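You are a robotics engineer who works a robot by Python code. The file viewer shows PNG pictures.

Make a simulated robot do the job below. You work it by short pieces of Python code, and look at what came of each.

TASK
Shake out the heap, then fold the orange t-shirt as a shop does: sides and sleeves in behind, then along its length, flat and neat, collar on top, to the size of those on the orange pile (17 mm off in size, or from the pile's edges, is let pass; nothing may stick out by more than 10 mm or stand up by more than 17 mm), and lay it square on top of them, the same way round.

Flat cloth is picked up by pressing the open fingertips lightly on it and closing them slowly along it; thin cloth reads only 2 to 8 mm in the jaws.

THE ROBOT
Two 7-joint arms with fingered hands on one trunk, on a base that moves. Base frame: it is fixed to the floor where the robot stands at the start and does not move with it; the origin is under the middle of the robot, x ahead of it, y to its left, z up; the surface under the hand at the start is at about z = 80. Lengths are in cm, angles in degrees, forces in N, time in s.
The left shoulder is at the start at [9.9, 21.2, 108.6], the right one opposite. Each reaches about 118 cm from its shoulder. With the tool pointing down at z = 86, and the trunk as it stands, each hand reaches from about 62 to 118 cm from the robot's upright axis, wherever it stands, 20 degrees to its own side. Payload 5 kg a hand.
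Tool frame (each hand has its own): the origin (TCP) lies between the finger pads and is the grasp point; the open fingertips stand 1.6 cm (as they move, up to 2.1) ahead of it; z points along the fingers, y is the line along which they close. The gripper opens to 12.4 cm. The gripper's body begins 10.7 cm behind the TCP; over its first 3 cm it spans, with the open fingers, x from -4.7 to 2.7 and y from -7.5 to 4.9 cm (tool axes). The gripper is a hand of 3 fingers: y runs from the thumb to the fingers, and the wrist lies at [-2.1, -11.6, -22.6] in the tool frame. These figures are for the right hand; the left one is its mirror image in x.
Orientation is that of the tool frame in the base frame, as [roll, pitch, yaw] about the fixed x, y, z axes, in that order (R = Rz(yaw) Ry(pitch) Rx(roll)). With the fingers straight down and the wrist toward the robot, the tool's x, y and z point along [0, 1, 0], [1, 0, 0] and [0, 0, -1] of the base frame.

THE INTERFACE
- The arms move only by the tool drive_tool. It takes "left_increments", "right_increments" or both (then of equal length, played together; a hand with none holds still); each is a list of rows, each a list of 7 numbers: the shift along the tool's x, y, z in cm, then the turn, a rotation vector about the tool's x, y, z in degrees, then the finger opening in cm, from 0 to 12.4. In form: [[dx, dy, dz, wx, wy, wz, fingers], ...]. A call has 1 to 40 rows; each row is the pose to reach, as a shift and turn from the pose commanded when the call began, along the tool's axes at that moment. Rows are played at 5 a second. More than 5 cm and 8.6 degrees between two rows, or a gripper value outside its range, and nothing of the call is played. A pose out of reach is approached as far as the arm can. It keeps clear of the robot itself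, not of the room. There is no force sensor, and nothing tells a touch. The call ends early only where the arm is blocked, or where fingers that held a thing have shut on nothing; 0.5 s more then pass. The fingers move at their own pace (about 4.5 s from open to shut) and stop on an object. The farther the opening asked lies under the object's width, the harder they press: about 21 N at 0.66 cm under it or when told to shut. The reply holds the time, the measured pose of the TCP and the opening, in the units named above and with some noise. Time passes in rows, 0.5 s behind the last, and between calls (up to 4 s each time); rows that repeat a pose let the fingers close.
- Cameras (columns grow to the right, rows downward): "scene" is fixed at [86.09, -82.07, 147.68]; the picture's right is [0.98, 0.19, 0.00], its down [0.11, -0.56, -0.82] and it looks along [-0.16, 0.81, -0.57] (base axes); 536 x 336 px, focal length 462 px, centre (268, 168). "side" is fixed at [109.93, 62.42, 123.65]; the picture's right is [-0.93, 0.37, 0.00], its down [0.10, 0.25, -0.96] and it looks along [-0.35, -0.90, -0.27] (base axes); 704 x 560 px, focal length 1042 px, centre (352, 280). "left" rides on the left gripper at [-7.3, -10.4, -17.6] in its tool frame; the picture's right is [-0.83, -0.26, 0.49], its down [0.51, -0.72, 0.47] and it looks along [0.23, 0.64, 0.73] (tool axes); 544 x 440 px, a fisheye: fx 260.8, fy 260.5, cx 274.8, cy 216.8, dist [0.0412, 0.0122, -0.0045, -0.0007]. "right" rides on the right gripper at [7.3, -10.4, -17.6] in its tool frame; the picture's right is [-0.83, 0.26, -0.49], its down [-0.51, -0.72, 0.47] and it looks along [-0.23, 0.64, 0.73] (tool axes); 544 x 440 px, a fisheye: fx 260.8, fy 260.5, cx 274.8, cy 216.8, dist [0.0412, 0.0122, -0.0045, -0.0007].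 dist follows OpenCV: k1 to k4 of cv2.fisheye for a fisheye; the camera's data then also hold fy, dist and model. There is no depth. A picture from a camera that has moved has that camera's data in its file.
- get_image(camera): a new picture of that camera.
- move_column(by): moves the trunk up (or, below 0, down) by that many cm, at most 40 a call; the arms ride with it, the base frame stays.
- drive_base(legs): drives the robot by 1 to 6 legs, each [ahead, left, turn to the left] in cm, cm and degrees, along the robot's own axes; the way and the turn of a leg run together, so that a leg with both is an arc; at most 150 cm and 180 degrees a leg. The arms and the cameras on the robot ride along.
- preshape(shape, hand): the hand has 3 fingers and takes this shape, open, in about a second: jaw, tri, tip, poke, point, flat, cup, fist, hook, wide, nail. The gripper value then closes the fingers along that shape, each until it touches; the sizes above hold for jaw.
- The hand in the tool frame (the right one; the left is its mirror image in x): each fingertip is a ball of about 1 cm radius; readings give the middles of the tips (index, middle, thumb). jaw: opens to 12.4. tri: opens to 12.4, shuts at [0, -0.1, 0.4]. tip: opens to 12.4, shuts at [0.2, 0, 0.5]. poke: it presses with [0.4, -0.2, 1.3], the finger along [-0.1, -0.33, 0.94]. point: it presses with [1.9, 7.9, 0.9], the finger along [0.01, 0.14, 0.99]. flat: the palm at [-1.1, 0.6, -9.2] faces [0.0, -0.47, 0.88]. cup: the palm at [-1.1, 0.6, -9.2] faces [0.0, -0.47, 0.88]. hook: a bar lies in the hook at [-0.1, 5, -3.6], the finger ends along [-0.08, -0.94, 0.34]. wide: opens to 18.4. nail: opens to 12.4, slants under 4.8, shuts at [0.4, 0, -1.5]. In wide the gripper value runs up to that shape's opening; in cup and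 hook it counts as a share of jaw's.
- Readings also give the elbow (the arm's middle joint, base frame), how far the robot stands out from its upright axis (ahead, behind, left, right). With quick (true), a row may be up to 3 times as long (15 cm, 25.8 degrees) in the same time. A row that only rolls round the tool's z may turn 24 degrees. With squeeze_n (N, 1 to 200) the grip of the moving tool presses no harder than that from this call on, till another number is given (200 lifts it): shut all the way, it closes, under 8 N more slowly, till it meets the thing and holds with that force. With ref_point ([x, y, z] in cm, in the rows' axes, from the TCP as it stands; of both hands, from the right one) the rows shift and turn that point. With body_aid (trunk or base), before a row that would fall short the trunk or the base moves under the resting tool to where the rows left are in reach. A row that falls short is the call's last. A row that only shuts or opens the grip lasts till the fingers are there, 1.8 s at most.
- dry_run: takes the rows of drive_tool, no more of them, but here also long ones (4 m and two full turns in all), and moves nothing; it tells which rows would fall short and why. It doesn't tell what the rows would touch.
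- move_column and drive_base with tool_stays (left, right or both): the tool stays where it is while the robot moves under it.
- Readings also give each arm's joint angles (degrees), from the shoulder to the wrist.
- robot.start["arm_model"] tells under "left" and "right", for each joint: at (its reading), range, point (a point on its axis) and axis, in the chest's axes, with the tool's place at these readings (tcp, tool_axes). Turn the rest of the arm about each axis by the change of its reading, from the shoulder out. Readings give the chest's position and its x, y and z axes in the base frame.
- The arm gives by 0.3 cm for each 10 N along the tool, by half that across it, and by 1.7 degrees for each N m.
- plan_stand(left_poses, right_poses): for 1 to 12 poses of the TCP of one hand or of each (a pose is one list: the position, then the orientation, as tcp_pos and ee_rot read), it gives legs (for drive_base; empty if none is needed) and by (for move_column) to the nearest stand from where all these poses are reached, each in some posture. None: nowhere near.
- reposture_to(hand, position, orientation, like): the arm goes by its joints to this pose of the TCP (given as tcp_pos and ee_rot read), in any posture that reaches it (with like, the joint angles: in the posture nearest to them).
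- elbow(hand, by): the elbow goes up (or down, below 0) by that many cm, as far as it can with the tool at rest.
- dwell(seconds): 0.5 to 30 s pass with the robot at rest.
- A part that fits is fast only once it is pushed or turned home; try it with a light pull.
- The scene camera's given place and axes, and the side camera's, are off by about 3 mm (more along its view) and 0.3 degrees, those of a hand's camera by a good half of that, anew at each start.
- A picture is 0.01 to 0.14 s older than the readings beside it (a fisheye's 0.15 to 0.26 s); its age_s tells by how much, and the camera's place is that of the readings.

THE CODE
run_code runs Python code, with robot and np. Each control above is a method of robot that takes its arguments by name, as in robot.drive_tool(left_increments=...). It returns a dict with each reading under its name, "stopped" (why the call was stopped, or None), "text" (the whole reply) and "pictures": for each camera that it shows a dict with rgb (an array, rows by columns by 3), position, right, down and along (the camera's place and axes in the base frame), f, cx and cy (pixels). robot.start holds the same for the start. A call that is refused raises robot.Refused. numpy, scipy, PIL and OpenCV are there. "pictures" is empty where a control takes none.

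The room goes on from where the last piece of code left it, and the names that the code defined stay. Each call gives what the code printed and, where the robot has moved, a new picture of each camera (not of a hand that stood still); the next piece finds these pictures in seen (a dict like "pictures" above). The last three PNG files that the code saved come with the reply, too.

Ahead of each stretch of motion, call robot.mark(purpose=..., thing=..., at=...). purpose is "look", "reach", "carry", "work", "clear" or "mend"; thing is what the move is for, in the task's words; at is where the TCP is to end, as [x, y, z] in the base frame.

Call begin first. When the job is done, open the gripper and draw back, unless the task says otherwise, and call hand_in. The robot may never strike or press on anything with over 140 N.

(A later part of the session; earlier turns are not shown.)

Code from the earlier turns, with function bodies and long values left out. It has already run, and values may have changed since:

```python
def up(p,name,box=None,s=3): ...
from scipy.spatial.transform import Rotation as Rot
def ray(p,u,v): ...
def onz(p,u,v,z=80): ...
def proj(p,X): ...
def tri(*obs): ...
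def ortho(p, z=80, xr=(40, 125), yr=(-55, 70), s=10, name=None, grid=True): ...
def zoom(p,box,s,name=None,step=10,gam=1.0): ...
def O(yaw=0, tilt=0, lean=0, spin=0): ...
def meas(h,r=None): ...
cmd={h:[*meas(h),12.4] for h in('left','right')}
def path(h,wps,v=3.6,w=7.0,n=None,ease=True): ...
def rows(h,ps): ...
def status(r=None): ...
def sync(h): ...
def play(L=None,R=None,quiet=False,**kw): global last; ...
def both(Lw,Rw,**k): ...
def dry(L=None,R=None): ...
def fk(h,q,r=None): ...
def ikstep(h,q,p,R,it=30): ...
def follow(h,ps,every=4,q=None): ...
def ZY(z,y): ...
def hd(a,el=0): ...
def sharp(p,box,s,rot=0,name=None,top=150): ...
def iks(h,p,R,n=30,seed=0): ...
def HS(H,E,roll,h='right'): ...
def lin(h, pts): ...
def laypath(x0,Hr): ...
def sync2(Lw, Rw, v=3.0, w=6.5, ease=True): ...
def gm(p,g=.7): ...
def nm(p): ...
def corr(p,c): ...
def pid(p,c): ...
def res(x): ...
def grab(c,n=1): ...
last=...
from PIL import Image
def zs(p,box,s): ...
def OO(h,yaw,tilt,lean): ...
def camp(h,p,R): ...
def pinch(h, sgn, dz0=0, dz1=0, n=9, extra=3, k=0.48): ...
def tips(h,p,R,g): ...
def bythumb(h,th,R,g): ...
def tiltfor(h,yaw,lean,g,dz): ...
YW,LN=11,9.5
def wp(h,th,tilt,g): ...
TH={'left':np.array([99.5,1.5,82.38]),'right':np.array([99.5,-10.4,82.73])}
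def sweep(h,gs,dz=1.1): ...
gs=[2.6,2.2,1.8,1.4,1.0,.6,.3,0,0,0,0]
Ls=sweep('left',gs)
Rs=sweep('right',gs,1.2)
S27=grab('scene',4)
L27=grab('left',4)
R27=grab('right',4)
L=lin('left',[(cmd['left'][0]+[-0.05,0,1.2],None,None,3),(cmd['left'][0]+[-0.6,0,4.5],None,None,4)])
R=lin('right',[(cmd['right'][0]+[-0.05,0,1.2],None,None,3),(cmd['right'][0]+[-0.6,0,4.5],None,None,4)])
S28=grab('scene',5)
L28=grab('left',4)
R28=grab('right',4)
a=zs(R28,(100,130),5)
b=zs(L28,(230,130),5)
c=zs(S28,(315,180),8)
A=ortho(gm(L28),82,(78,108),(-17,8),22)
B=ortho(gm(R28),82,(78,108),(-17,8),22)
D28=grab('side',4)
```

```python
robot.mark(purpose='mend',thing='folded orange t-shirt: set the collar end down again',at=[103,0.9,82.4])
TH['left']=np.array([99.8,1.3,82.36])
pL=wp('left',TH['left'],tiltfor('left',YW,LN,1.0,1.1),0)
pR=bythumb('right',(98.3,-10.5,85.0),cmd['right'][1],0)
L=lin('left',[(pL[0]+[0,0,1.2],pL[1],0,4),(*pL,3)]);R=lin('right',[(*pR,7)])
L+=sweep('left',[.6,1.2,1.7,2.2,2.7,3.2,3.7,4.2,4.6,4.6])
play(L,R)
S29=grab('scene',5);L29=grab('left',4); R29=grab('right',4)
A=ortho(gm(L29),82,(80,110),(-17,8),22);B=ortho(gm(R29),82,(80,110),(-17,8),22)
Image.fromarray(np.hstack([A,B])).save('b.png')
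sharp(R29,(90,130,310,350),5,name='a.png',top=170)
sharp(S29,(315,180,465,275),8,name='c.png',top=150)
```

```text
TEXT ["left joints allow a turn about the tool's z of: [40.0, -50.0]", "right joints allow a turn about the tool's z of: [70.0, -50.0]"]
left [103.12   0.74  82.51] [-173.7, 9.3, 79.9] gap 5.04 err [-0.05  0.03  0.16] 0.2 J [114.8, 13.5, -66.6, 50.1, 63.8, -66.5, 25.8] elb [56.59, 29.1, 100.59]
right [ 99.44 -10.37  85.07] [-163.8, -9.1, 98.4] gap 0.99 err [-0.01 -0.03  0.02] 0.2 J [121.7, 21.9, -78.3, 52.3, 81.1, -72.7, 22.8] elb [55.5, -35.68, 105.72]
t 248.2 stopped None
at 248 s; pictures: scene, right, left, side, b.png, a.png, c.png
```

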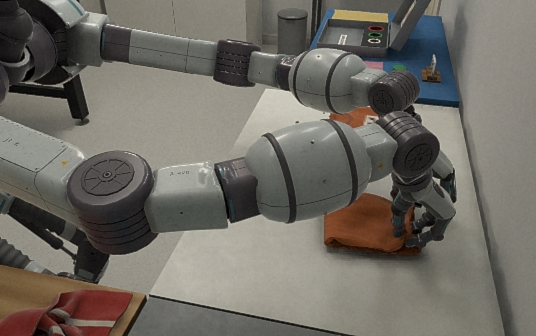

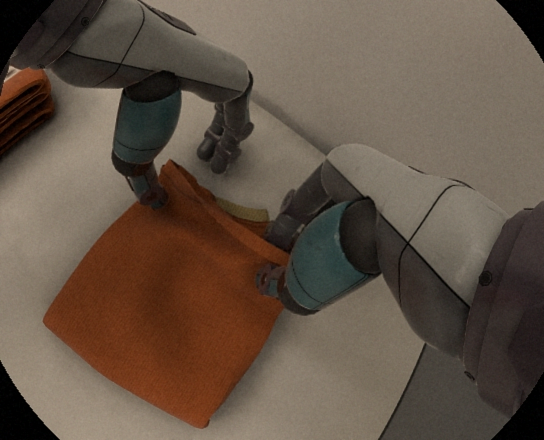

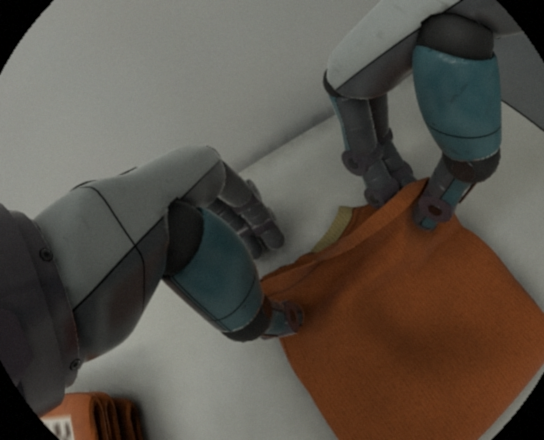

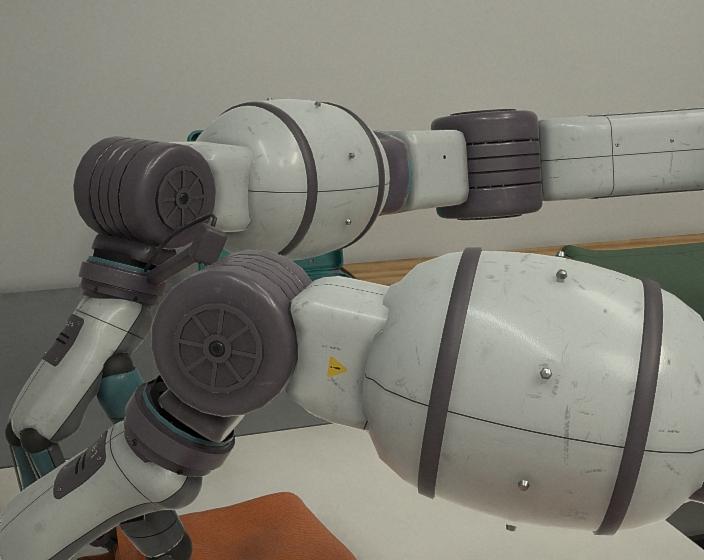

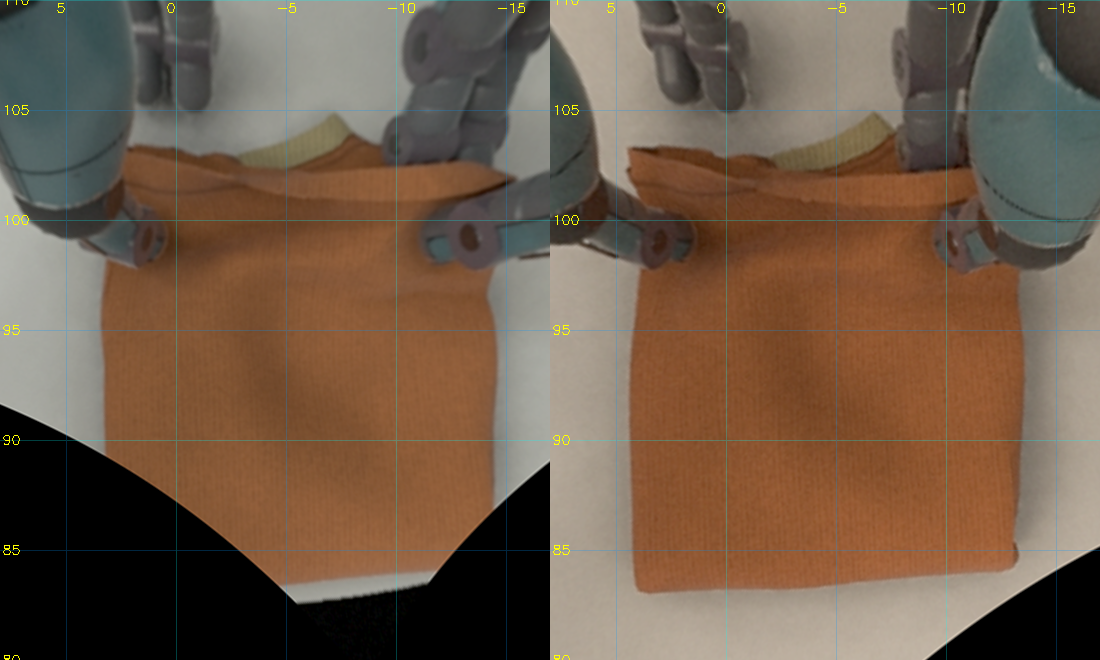

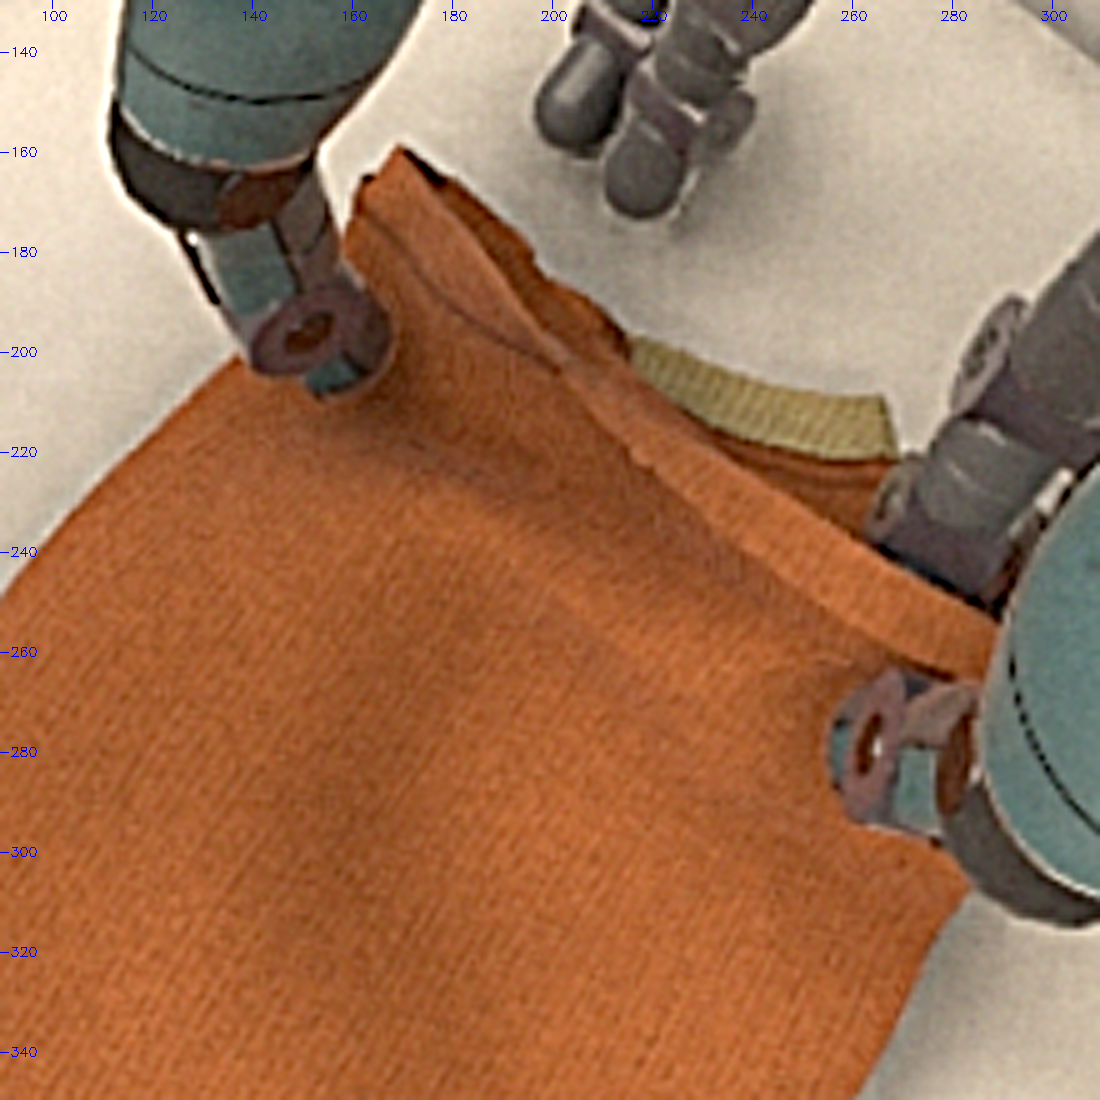

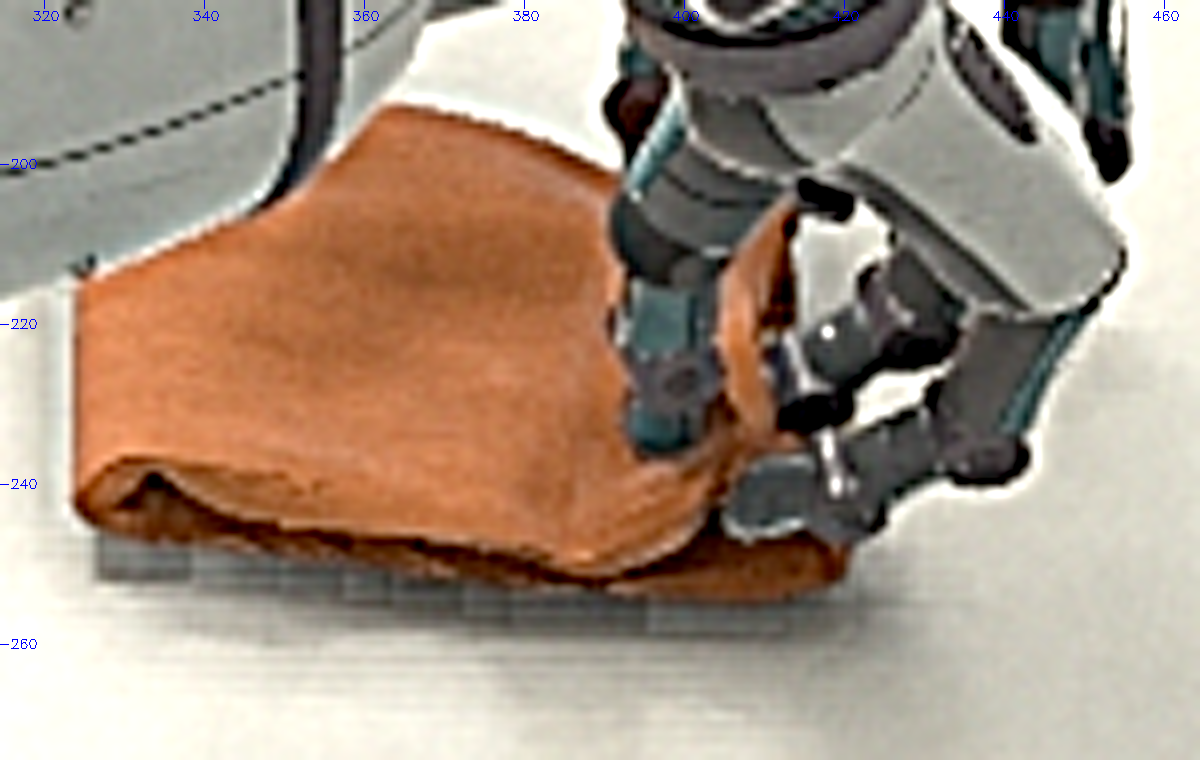

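```python
YL={'left':(11,9.5),'right':(8,5)}
def wp2(h,th,tilt,g): return bythumb(h,th,OO(h,YL[h][0],tilt,YL[h][1]),g)
def tf(h,g,dz): return tiltfor(h,*YL[h],max(g,1.0),dz)
TH={'left':np.array([98.6,1.3,82.36]),'right':np.array([97.0,-10.2,82.62])}
DZ={'left':1.2,'right':1.25}
Rr=cmd['right'][1]
R=lin('right',[(*bythumb('right',(98.3,-10.3,84.0),OO('right',10,-10,8),0),3),(*wp2('right',(98.2,-10.3,83.9),-4,3.2),6),(*wp2('right',(97.4,-10.2,85.0),-4,5),3),(*wp2('right',(96.9,-10.2,84.6),tf('right',6.3,1.25),6.3),3),(*wp2('right',TH['right'],tf('right',6.3,1.25),6.3),4)])
L=lin('left',[(None,None,None,9),(*wp2('left',(99.4,1.3,84.6),-5,4.8),3),(*wp2('left',(98.6,1.3,84.4),tf('left',4.8,1.2),4.8),3),(*wp2('left',TH['left'],tf('left',4.8,1.2),4.8),4)])
print([round(float(np.linalg.norm(camp('left',*l[:2])-camp('right',*r[:2]))),1) for l,r in zip(L,R)])
print(tips('left',*L[-1]).round(2),tips('right',*R[-1]).round(2))
r=dry(L,R)
if 'every row is in reach' in r['text']:
    robot.mark(purpose='mend',thing='folded orange t-shirt: grip the collar end deeper',at=list(R[-1][0]))
    play(L,R)
print(last['left_fingertips'],last['right_fingertips'])
S30=grab('scene',5);L30=grab('left',4); R30=grab('right',4)
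A=ortho(gm(L30),82,(80,110),(-17,8),22);B=ortho(gm(R30),82,(80,110),(-17,8),22)
Image.fromarray(np.hstack([A,B])).save('b.png')
sharp(L30,(230,130,450,350),5,name='a.png',top=170)
sharp(S30,(315,180,465,275),8,name='c.png',top=150)
```

```text
[6.1, 5.9, 5.8, 5.6, 5.5, 5.3, 5.2, 5.0, 4.9, 4.6, 4.4, 4.1, 3.8, 3.5, 3.3, 3.3, 3.3, 3.3, 3.3]
[[105.11  -0.86  81.58]
 [105.59   1.58  81.16]
 [ 98.6    1.3   82.36]] [[105.08  -8.18  81.59]
 [105.46 -10.66  81.37]
 [ 97.   -10.2   82.62]]
every row is in reach
left fingertips at the last pose, as now bent (base frame): [[104.9, -0.8, 81.6], [105.5, 1.4, 81.2], [98.4, 1.3, 82.5]]
right fingertips at the last pose, as now bent (base frame): [[102.3, -8.5, 82.0], [102.6, -11.0, 81.8], [100.4, -9.6, 82.4]]
TEXT ["left joints allow a turn about the tool's z of: [50.0, -50.0]", "right joints allow a turn about the tool's z of: [40.0, -60.0]"]
left [102.     0.7   82.56] [-173.1, 9.3, 80.1] gap 4.79 err [-0.07  0.01  0.26] 0.2 J [114.1, 14.5, -66.0, 52.9, 63.0, -68.0, 27.4] elb [56.3, 30.0, 100.09]
right [101.21  -9.63  82.83] [-173.5, -4.9, 97.4] gap 6.16 err [-0.02  0.01  0.35] 0.4 J [120.2, 24.0, -80.9, 59.9, 71.1, -64.1, 31.3] elb [54.91, -37.38, 104.39]
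t 252.6 stopped None
[[-0.85, 3.28, 0.49], [1.67, 3.47, 0.47], [0.02, -3.48, 0.45]] [[0.93, 4.09, 0.43], [-1.56, 4.08, 0.42], [-0.02, -4.28, 0.31]]
at 253 s; pictures: scene, right, left, side, b.png, a.png, c.png
```

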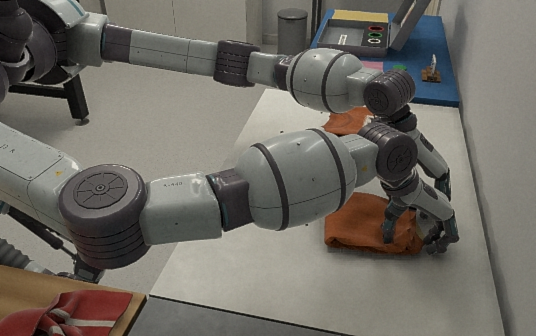

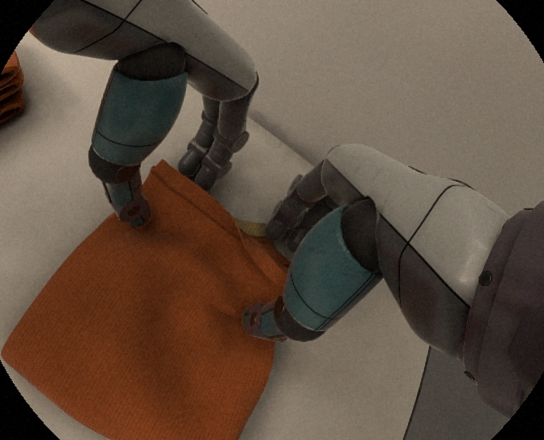

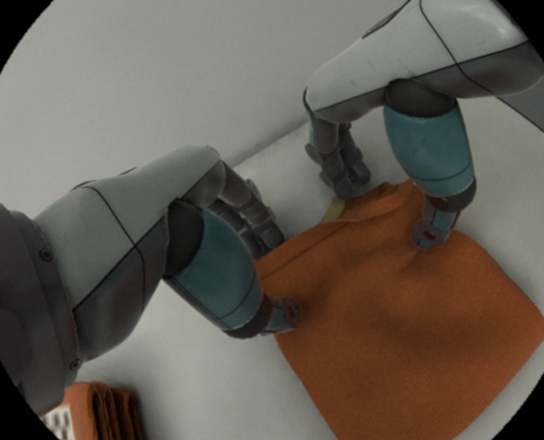

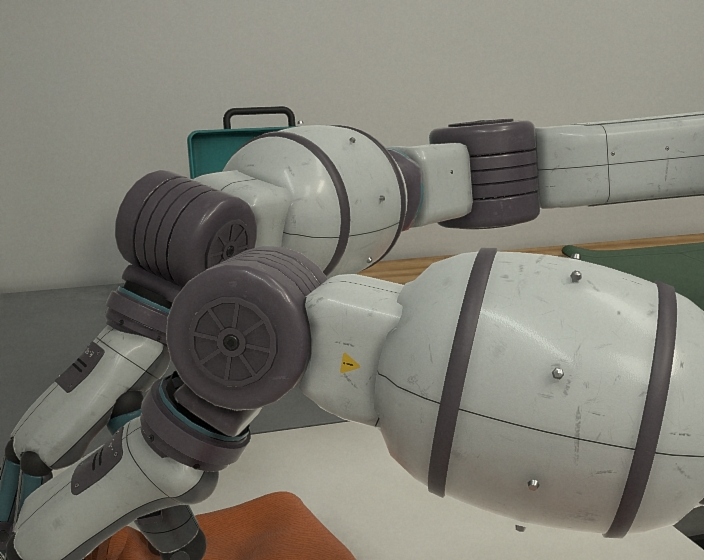

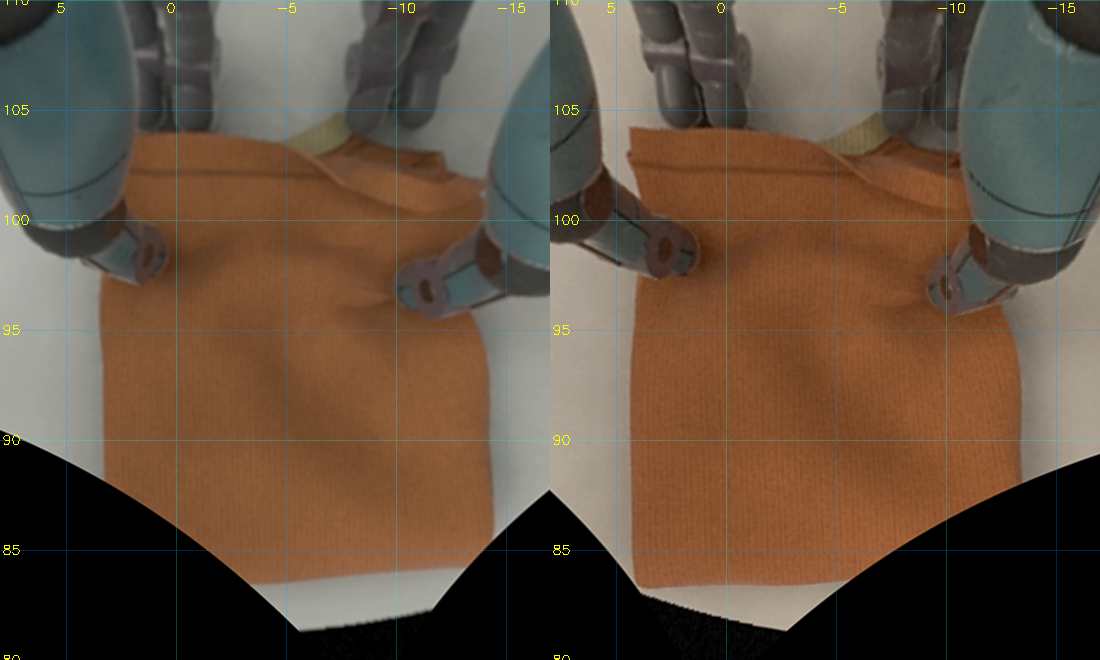

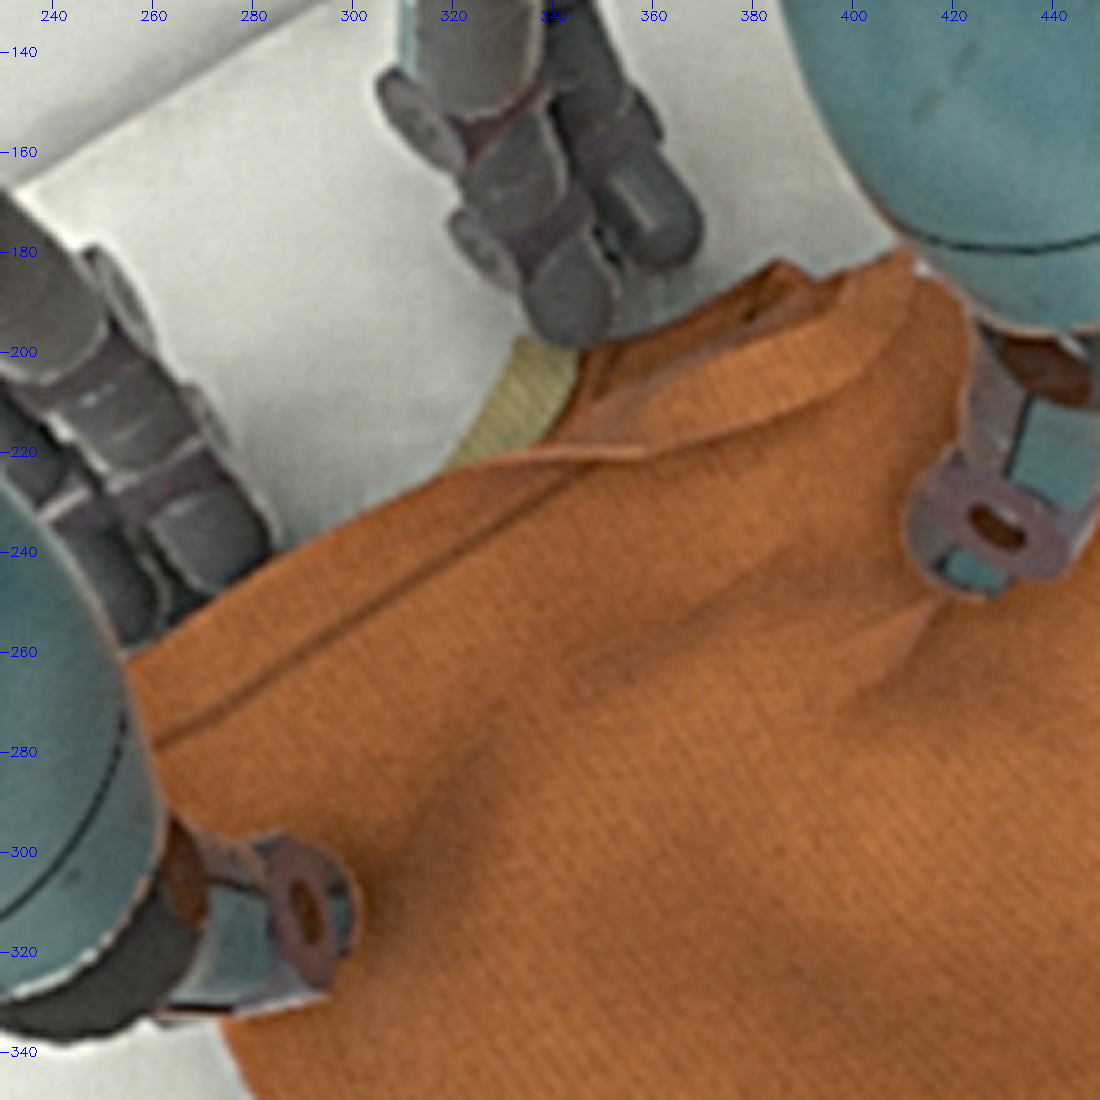

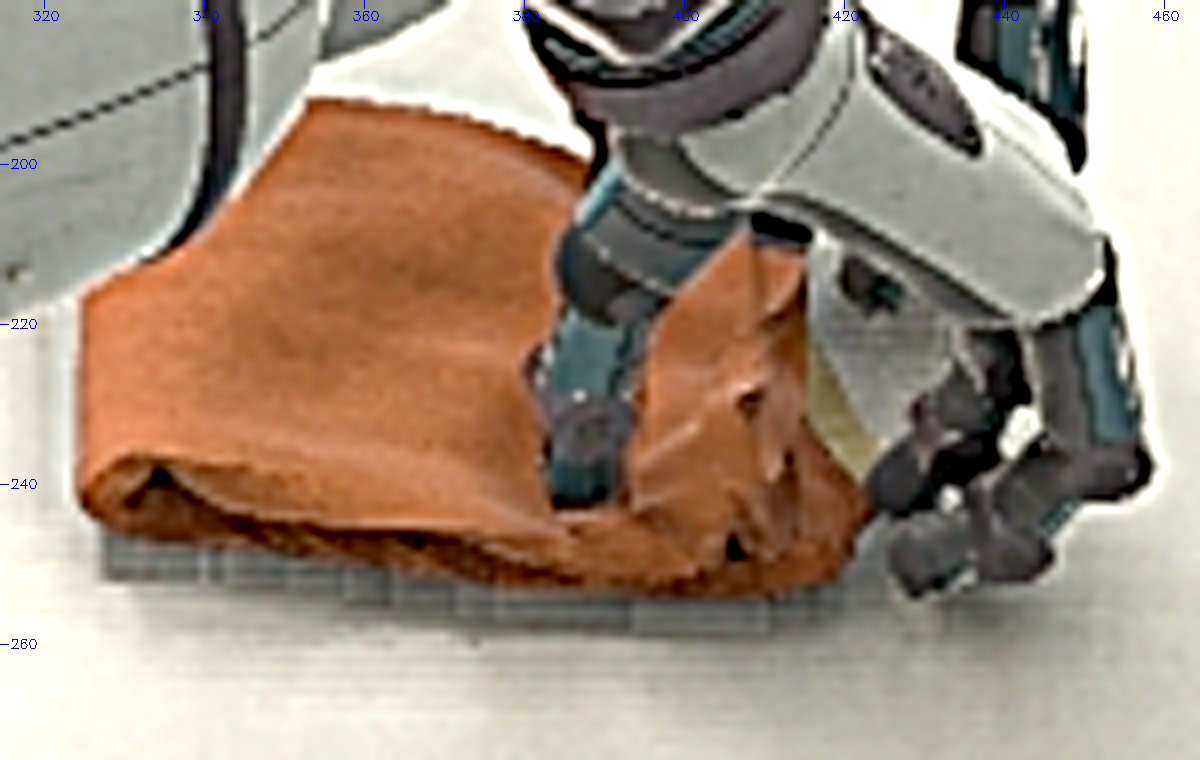

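```python
robot.mark(purpose='work',thing='orange t-shirt: pinch all layers at the collar end',at=[98.3,-10,82.6])
YL={'left':(12,10),'right':(10,6)}
TH={'left':np.array([98.6,1.3,82.2]),'right':np.array([97.0,-10.2,82.5])}
def sweep2(h,gs):
    out=[]
    for g in gs:
        dz=np.interp(g,[1,2.6,5],[1.12,1.05,.95])
        out.append(wp2(h,TH[h],tf(h,g,dz),g))
    return out
gR=[6.3,6.0,5.6,5.2,4.8,4.4,4.0,3.6,3.2,2.8,2.4,2.0,1.6,1.2,.8,.4,0,0,0,0]
gL=[4.8,4.7,4.5,4.3,4.0,3.7,3.4,3.1,2.8,2.5,2.2,1.9,1.6,1.2,.8,.4,0,0,0,0]
L=sweep2('left',gL);R=sweep2('right',gR)
print([round(float(np.linalg.norm(camp('left',*l[:2])-camp('right',*r[:2]))),1) for l,r in zip(L,R)])
play(L,R)
S31=grab('scene',4)
robot.mark(purpose='carry',thing='folded orange t-shirt',at=[98,-10,86])
L=lin('left',[(cmd['left'][0]+[-0.05,0,1.2],None,None,3),(cmd['left'][0]+[-0.4,0,3.8],None,None,3)]);R=lin('right',[(cmd['right'][0]+[-0.05,0,1.2],None,None,3),(cmd['right'][0]+[-0.4,0,3.6],None,None,3)])
play(L,R)
S32=grab('scene',5);L32=grab('left',4); R32=grab('right',4)
sharp(S31,(315,180,465,275),7,name='a.png',top=150)
sharp(S32,(315,170,465,275),7,name='c.png',top=150)
A=sharp(R32,(90,110,320,340),3,top=170);B=sharp(L32,(230,110,460,340),3,top=170);Image.fromarray(np.hstack([A,B])).save('b.png')
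```

```text
[4.3, 4.3, 4.3, 4.4, 4.4, 4.4, 4.4, 4.4, 4.4, 4.4, 4.3, 4.2, 4.1, 3.9, 3.8, 3.9, 3.9, 3.9, 3.9, 3.9]
TEXT ["left joints allow a turn about the tool's z of: [40.0, -50.0]", "right joints allow a turn about the tool's z of: [40.0, -50.0]"]
left [99.66  1.13 82.39] [-166.1, 9.5, 80.4] gap 1.1 err [-0.08  0.01  0.1 ] 0.3 J [115.1, 13.9, -66.7, 51.1, 67.4, -73.9, 25.8] elb [56.5, 29.5, 100.9]
right [ 98.16 -10.02  82.74] [-163.9, -5.9, 98.5] gap 1.37 err [0.01 0.02 0.19] 0.2 J [120.4, 22.8, -79.4, 56.7, 77.2, -72.7, 26.1] elb [55.19, -36.4, 104.69]
t 256.9 stopped None
TEXT ["left joints allow a turn about the tool's z of: [50.0, -50.0]", "right joints allow a turn about the tool's z of: [40.0, -60.0]"]
left [99.34  1.12 86.11] [-166.1, 9.5, 80.4] gap 0.74 err [-0.   -0.    0.02] 0.3 J [117.1, 14.3, -65.5, 52.5, 67.6, -76.8, 26.5] elb [56.71, 29.81, 102.4]
right [ 97.74 -10.09  86.14] [-163.9, -5.8, 98.5] gap 1.2 err [-0.01 -0.05 -0.01] 0.2 J [122.9, 23.5, -79.6, 58.1, 78.5, -74.8, 26.8] elb [55.21, -37.01, 106.49]
t 258.6 stopped None
at 260 s; pictures: scene, right, left, side, a.png, c.png, b.png
```

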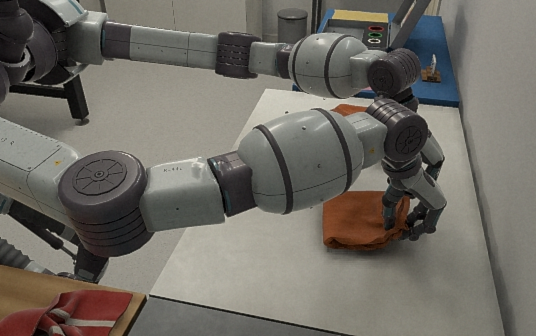

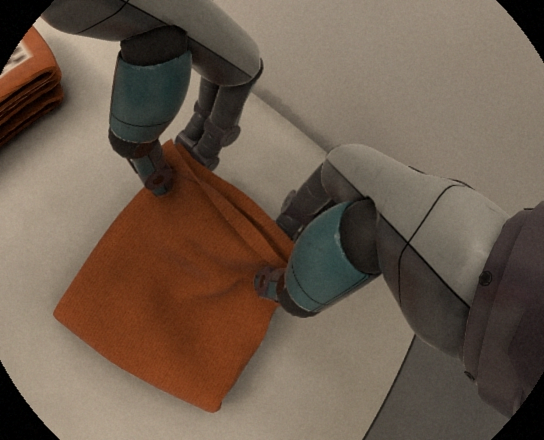

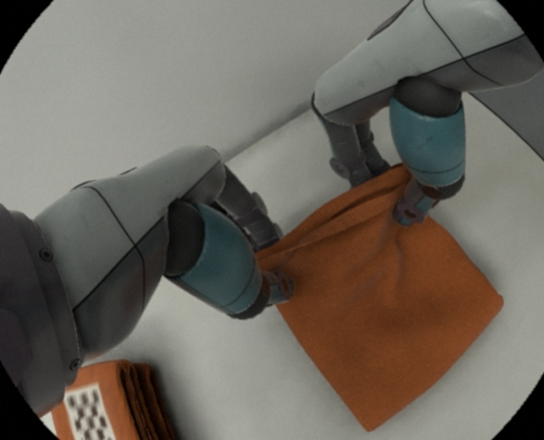

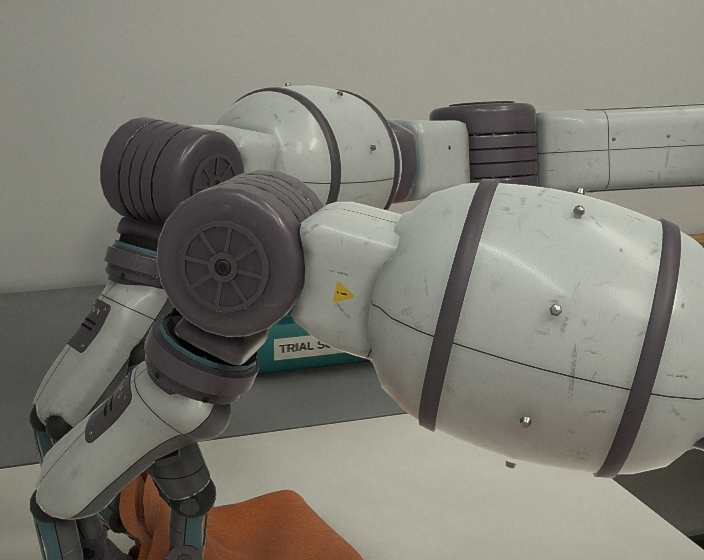

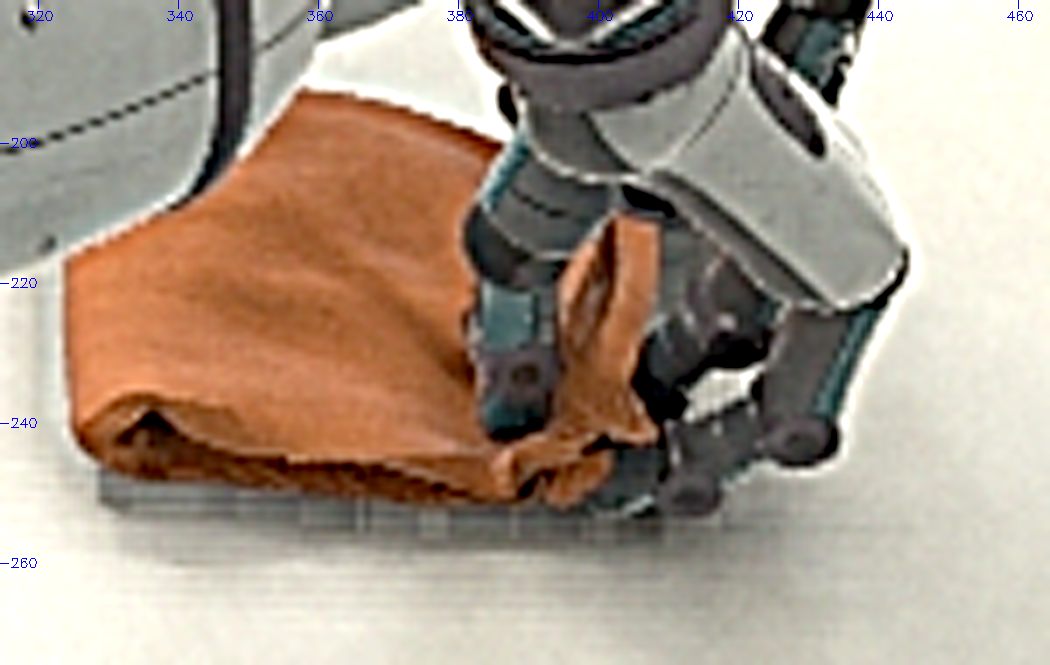

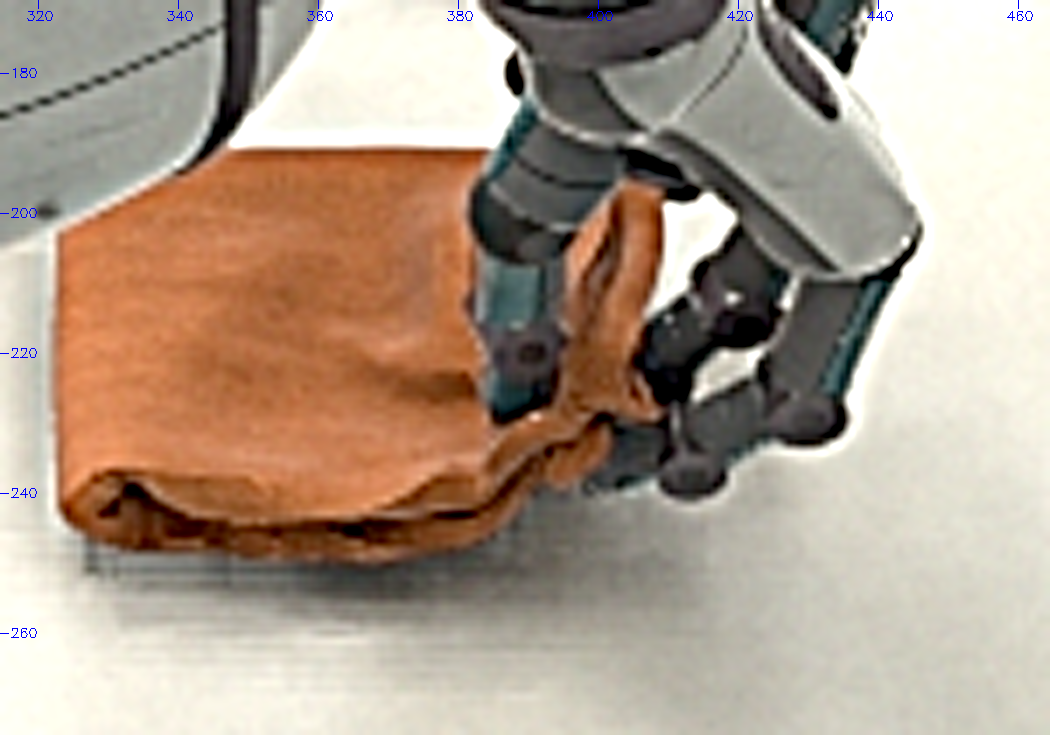

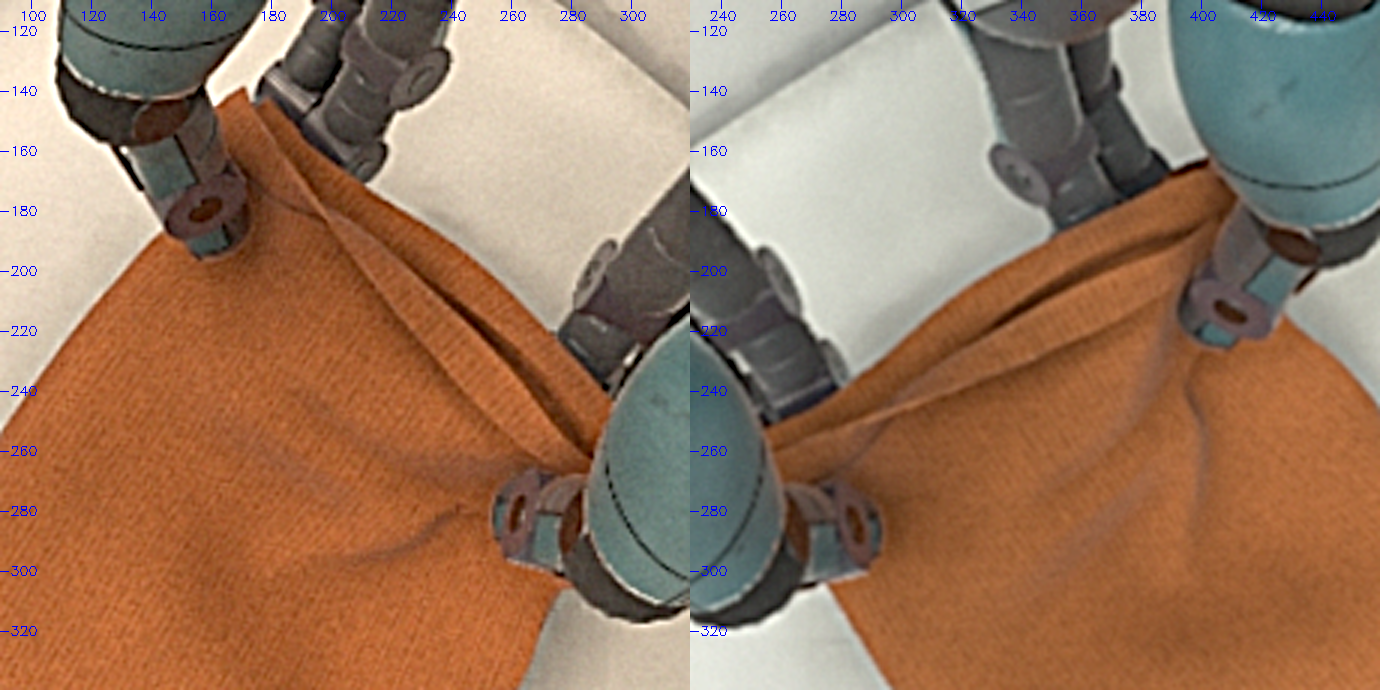

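```python
def pk(mid,th,alpha,tilt,yaw,lean,dd=0.78,w=5.6):
    Z=Rot.from_euler('z',alpha,degrees=True)
    d=Z.apply([np.cos(np.radians(th)),0,np.sin(np.radians(th))]);v=Z.apply([0,1,0]);mid=np.array(mid,float)
    return (mid+d*dd+v*w,Z*OO('left',yaw,tilt,lean),0),(mid-d*dd-v*w,Z*OO('right',yaw,tilt,lean),0)
PC=np.array([91.2,30,0]);AL=-6.0
def PP(u,v,z): return PC+Rot.from_euler('z',AL,degrees=True).apply([u,v,0])+[0,0,z]
W1=[pk((96,-4.4,92.5),50,0,-4,11,9),pk((94,-3.5,99),85,0,8,9,9),pk((95,3,105),90,-1.5,18,8,8.5),pk((99,15,107.5),90,-4,22,7,8),pk(PP(13,.55,106.5),90,-6,25,7,8)]
L,R=sync2([w[0] for w in W1],[w[1] for w in W1],v=2.4)
sv={h:list(cmd[h]) for h in cmd};cmd['left']=list(L[-1]);cmd['right']=list(R[-1])
W2=[pk(PP(13,.55,102),90,-6,27,7,8),pk(PP(6,.55,100),115,-6,32,7,8),pk(PP(0,.55,95.5),145,-6,37,7,8),pk(PP(-4.5,.55,90),172,-6,40,7,8)]
L2,R2=sync2([w[0] for w in W2],[w[1] for w in W2],v=2)
cmd.update(sv)
print(len(L),[round(float(np.linalg.norm(camp('left',*l[:2])-camp('right',*r[:2]))),1) for l,r in zip(L+L2,R+R2)])
r=dry(L+L2,R+R2);follow('left',L+L2,4);follow('right',R+R2,4)
```

```text
25 [4.1, 4.5, 5.1, 5.8, 6.2, 6.4, 6.5, 6.6, 6.6, 6.6, 6.6, 6.5, 6.4, 6.3, 6.2, 6.1, 6.0, 6.0, 6.0, 6.0, 6.0, 6.1, 6.1, 6.1, 6.1, 6.1, 6.1, 6.2, 6.2, 6.3, 6.3, 6.4, 6.5, 6.5, 6.5, 6.6, 6.6, 6.7, 6.7, 6.7, 6.7, 6.7]
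every row is in reach
left fingertips at the last pose, as now bent (base frame): [[87.6, 35.4, 90.7], [88.3, 37.7, 90.4], [85.8, 36.7, 89.1]]
right fingertips at the last pose, as now bent (base frame): [[88.3, 26.2, 90.5], [88.4, 24.0, 90.3], [86.2, 25.6, 89.0]]
0 [99.16  1.12 86.51] [117.  15. -65.  54.  68. -77.  27.] 0.0 elb [ 56.65  30.21 102.45] wr [ 94.31   8.27 110.44]
4 [96.08  1.24 94.11] [118.  23. -65.  73.  62. -75.  38.] 0.0 elb [ 54.96  36.88 103.35] wr [ 86.59   8.75 116.48]
8 [ 94.25   3.63 102.28] [119.  30. -63.  87.  54. -72.  46.] 0.0 elb [ 52.71  42.53 104.62] wr [ 79.62  11.62 121.48]
12 [ 95.97  11.53 106.78] [119.  37. -60.  89.  55. -66.  40.] 0.0 elb [ 49.83  47.57 105.14] wr [ 79.04  19.96 123.79]
16 [ 99.27  20.26 108.28] [119.  41. -57.  83.  61. -60.  28.] 0.0 elb [ 47.84  50.39 105.34] wr [ 81.66  29.02 124.4 ]
20 [102.48  28.84 108.08] [118.  43. -55.  74.  69. -55.  14.] 0.0 elb [ 46.67  51.83 105.17] wr [ 84.55  38.07 123.59]
24 [104.77  34.76 107.28] [117.  43. -53.  65.  75. -52.   3.] 0.0 elb [ 46.59  51.91 105.01] wr [ 86.65  44.32 122.36]
28 [104.65  34.77 102.49] [112.  45. -53.  69.  74. -46.   3.] 0.0 elb [ 45.05  53.18 101.95] wr [ 85.92  44.48 116.7 ]
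32 [ 96.9   35.58 100.43] [103.  57. -51.  87.  70. -39.  14.] 0.0 elb [37.19 59.59 99.49] wr [ 77.05  45.55 112.83]
36 [90.97 36.21 95.71] [ 93.  65. -49.  99.  62. -28.  23.] 0.0 elb [30.12 63.39 98.01] wr [ 70.2   46.39 106.29]
40 [86.8  36.65 90.44] [ 81.  70. -45. 105.  50. -20.  34.] 0.0 elb [25.26 65.08 96.81] wr [65.57 46.94 99.94]
41 [86.6  36.67 90.11] [ 81.  70. -45. 105.  49. -20.  34.] 0.0 elb [25.03 65.13 96.7 ] wr [65.35 46.97 99.56]
0 [ 97.59 -10.04  86.47] [123.  24. -80.  59.  78. -74.  28.] 0.0 elb [ 55.02 -37.5  106.53] wr [ 93.19 -15.45 110.94]
4 [95.21 -9.97 92.81] [124.  34. -77.  78.  73. -67.  37.] 0.0 elb [ 51.7  -44.78 107.37] wr [ 85.72 -17.49 115.18]
8 [ 94.09  -7.57 100.7 ] [126.  37. -76.  89.  61. -64.  50.] 0.0 elb [ 50.31 -47.1  109.4 ] wr [ 79.31 -15.3  119.91]
12 [ 95.57   0.34 105.22] [129.  30. -77.  88.  50. -65.  60.] 0.0 elb [ 53.2  -41.75 111.17] wr [ 78.05  -6.79 122.24]
16 [ 98.5    9.09 106.72] [130.  19. -78.  80.  44. -66.  65.] 0.0 elb [ 56.22 -33.2  112.49] wr [ 79.85   2.81 122.84]
20 [101.44  17.68 106.52] [131.   8. -80.  67.  41. -64.  66.] 0.0 elb [ 57.63 -23.96 112.96] wr [ 82.15  11.81 122.02]
24 [103.6   23.62 105.72] [131.  -1. -81.  56.  38. -61.  67.] 0.0 elb [ 57.5  -16.7  112.95] wr [ 83.88  18.01 120.79]
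28 [103.49  23.63 100.94] [128.   0. -83.  60.  32. -59.  72.] 0.0 elb [ 57.78 -17.95 110.11] wr [ 83.15  18.02 115.15]
32 [96.44 24.37 99.04] [126.   5. -86.  77.  22. -67.  84.] 0.0 elb [ 57.91 -22.04 108.35] wr [ 74.95  18.73 111.43]
36 [91.08 24.93 94.84] [122.   7. -89.  88.  13. -74.  92.] 0.0 elb [ 57.75 -23.66 105.38] wr [ 68.65  19.28 105.41]
40 [87.16 25.35 90.18] [119.   8. -92.  93.   5. -78.  97.] 0.0 elb [ 57.44 -24.01 102.37] wr [64.25 19.68 99.69]
41 [86.96 25.37 89.89] [119.   8. -93.  93.   5. -78.  97.] 0.0 elb [ 57.42 -24.01 102.18] wr [64.03 19.7  99.33]
at 264 s; pictures: scene, side
```

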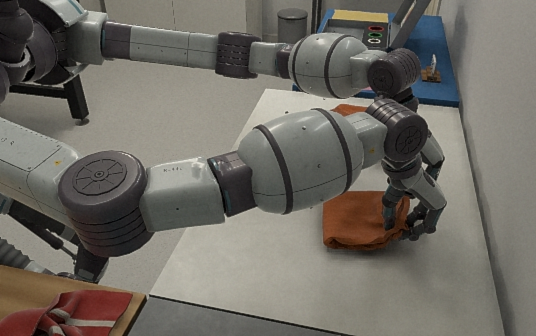

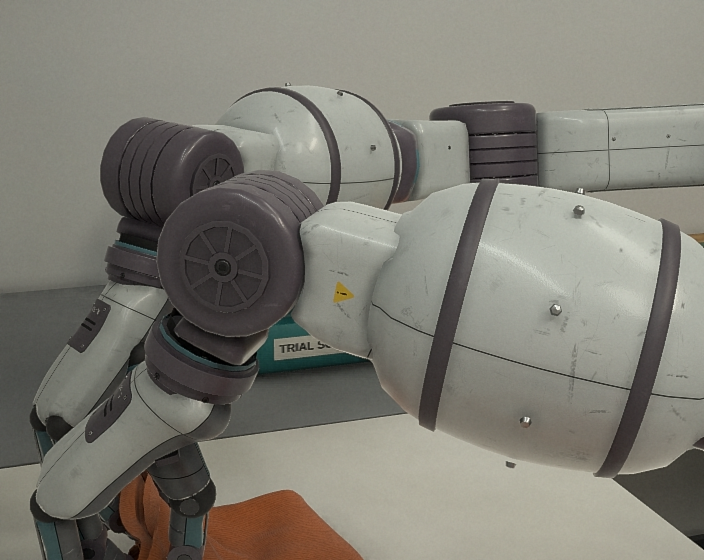

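```python
robot.mark(purpose='carry',thing='folded orange t-shirt',at=[94,-9,100])
L,R=sync2([w[0] for w in W1[:2]],[w[1] for w in W1[:2]],v=2.2)
play(L,R)
S33=grab('scene',5);D33=grab('side',4);L33=grab('left',4); R33=grab('right',4)
sharp(S33,(300,130,450,275),6,name='a.png',top=150)
sharp(D33,(90,280,370,560),4,name='c.png',top=170)
```

```text
TEXT ["left joints allow a turn about the tool's z of: [120.0, -130.0]", "right joints allow a turn about the tool's z of: [140.0, -120.0]"]
left [94.07  2.12 99.75] [172.1, 8.7, 79.5] gap 0.7 err [ 0.    0.02 -0.03] 0.4 J [118.5, 28.3, -63.8, 85.3, 55.8, -73.2, 45.5] elb [53.39, 41.01, 104.2]
right [93.94 -9.13 98.2 ] [171.8, -8.8, 100.4] gap 0.97 err [ 0.01 -0.03 -0.02] 0.2 J [125.0, 37.6, -76.3, 87.8, 64.1, -63.6, 46.4] elb [49.99, -47.6, 108.51]
t 266.6 stopped None
at 268 s; pictures: scene, right, left, side, a.png, c.png
```

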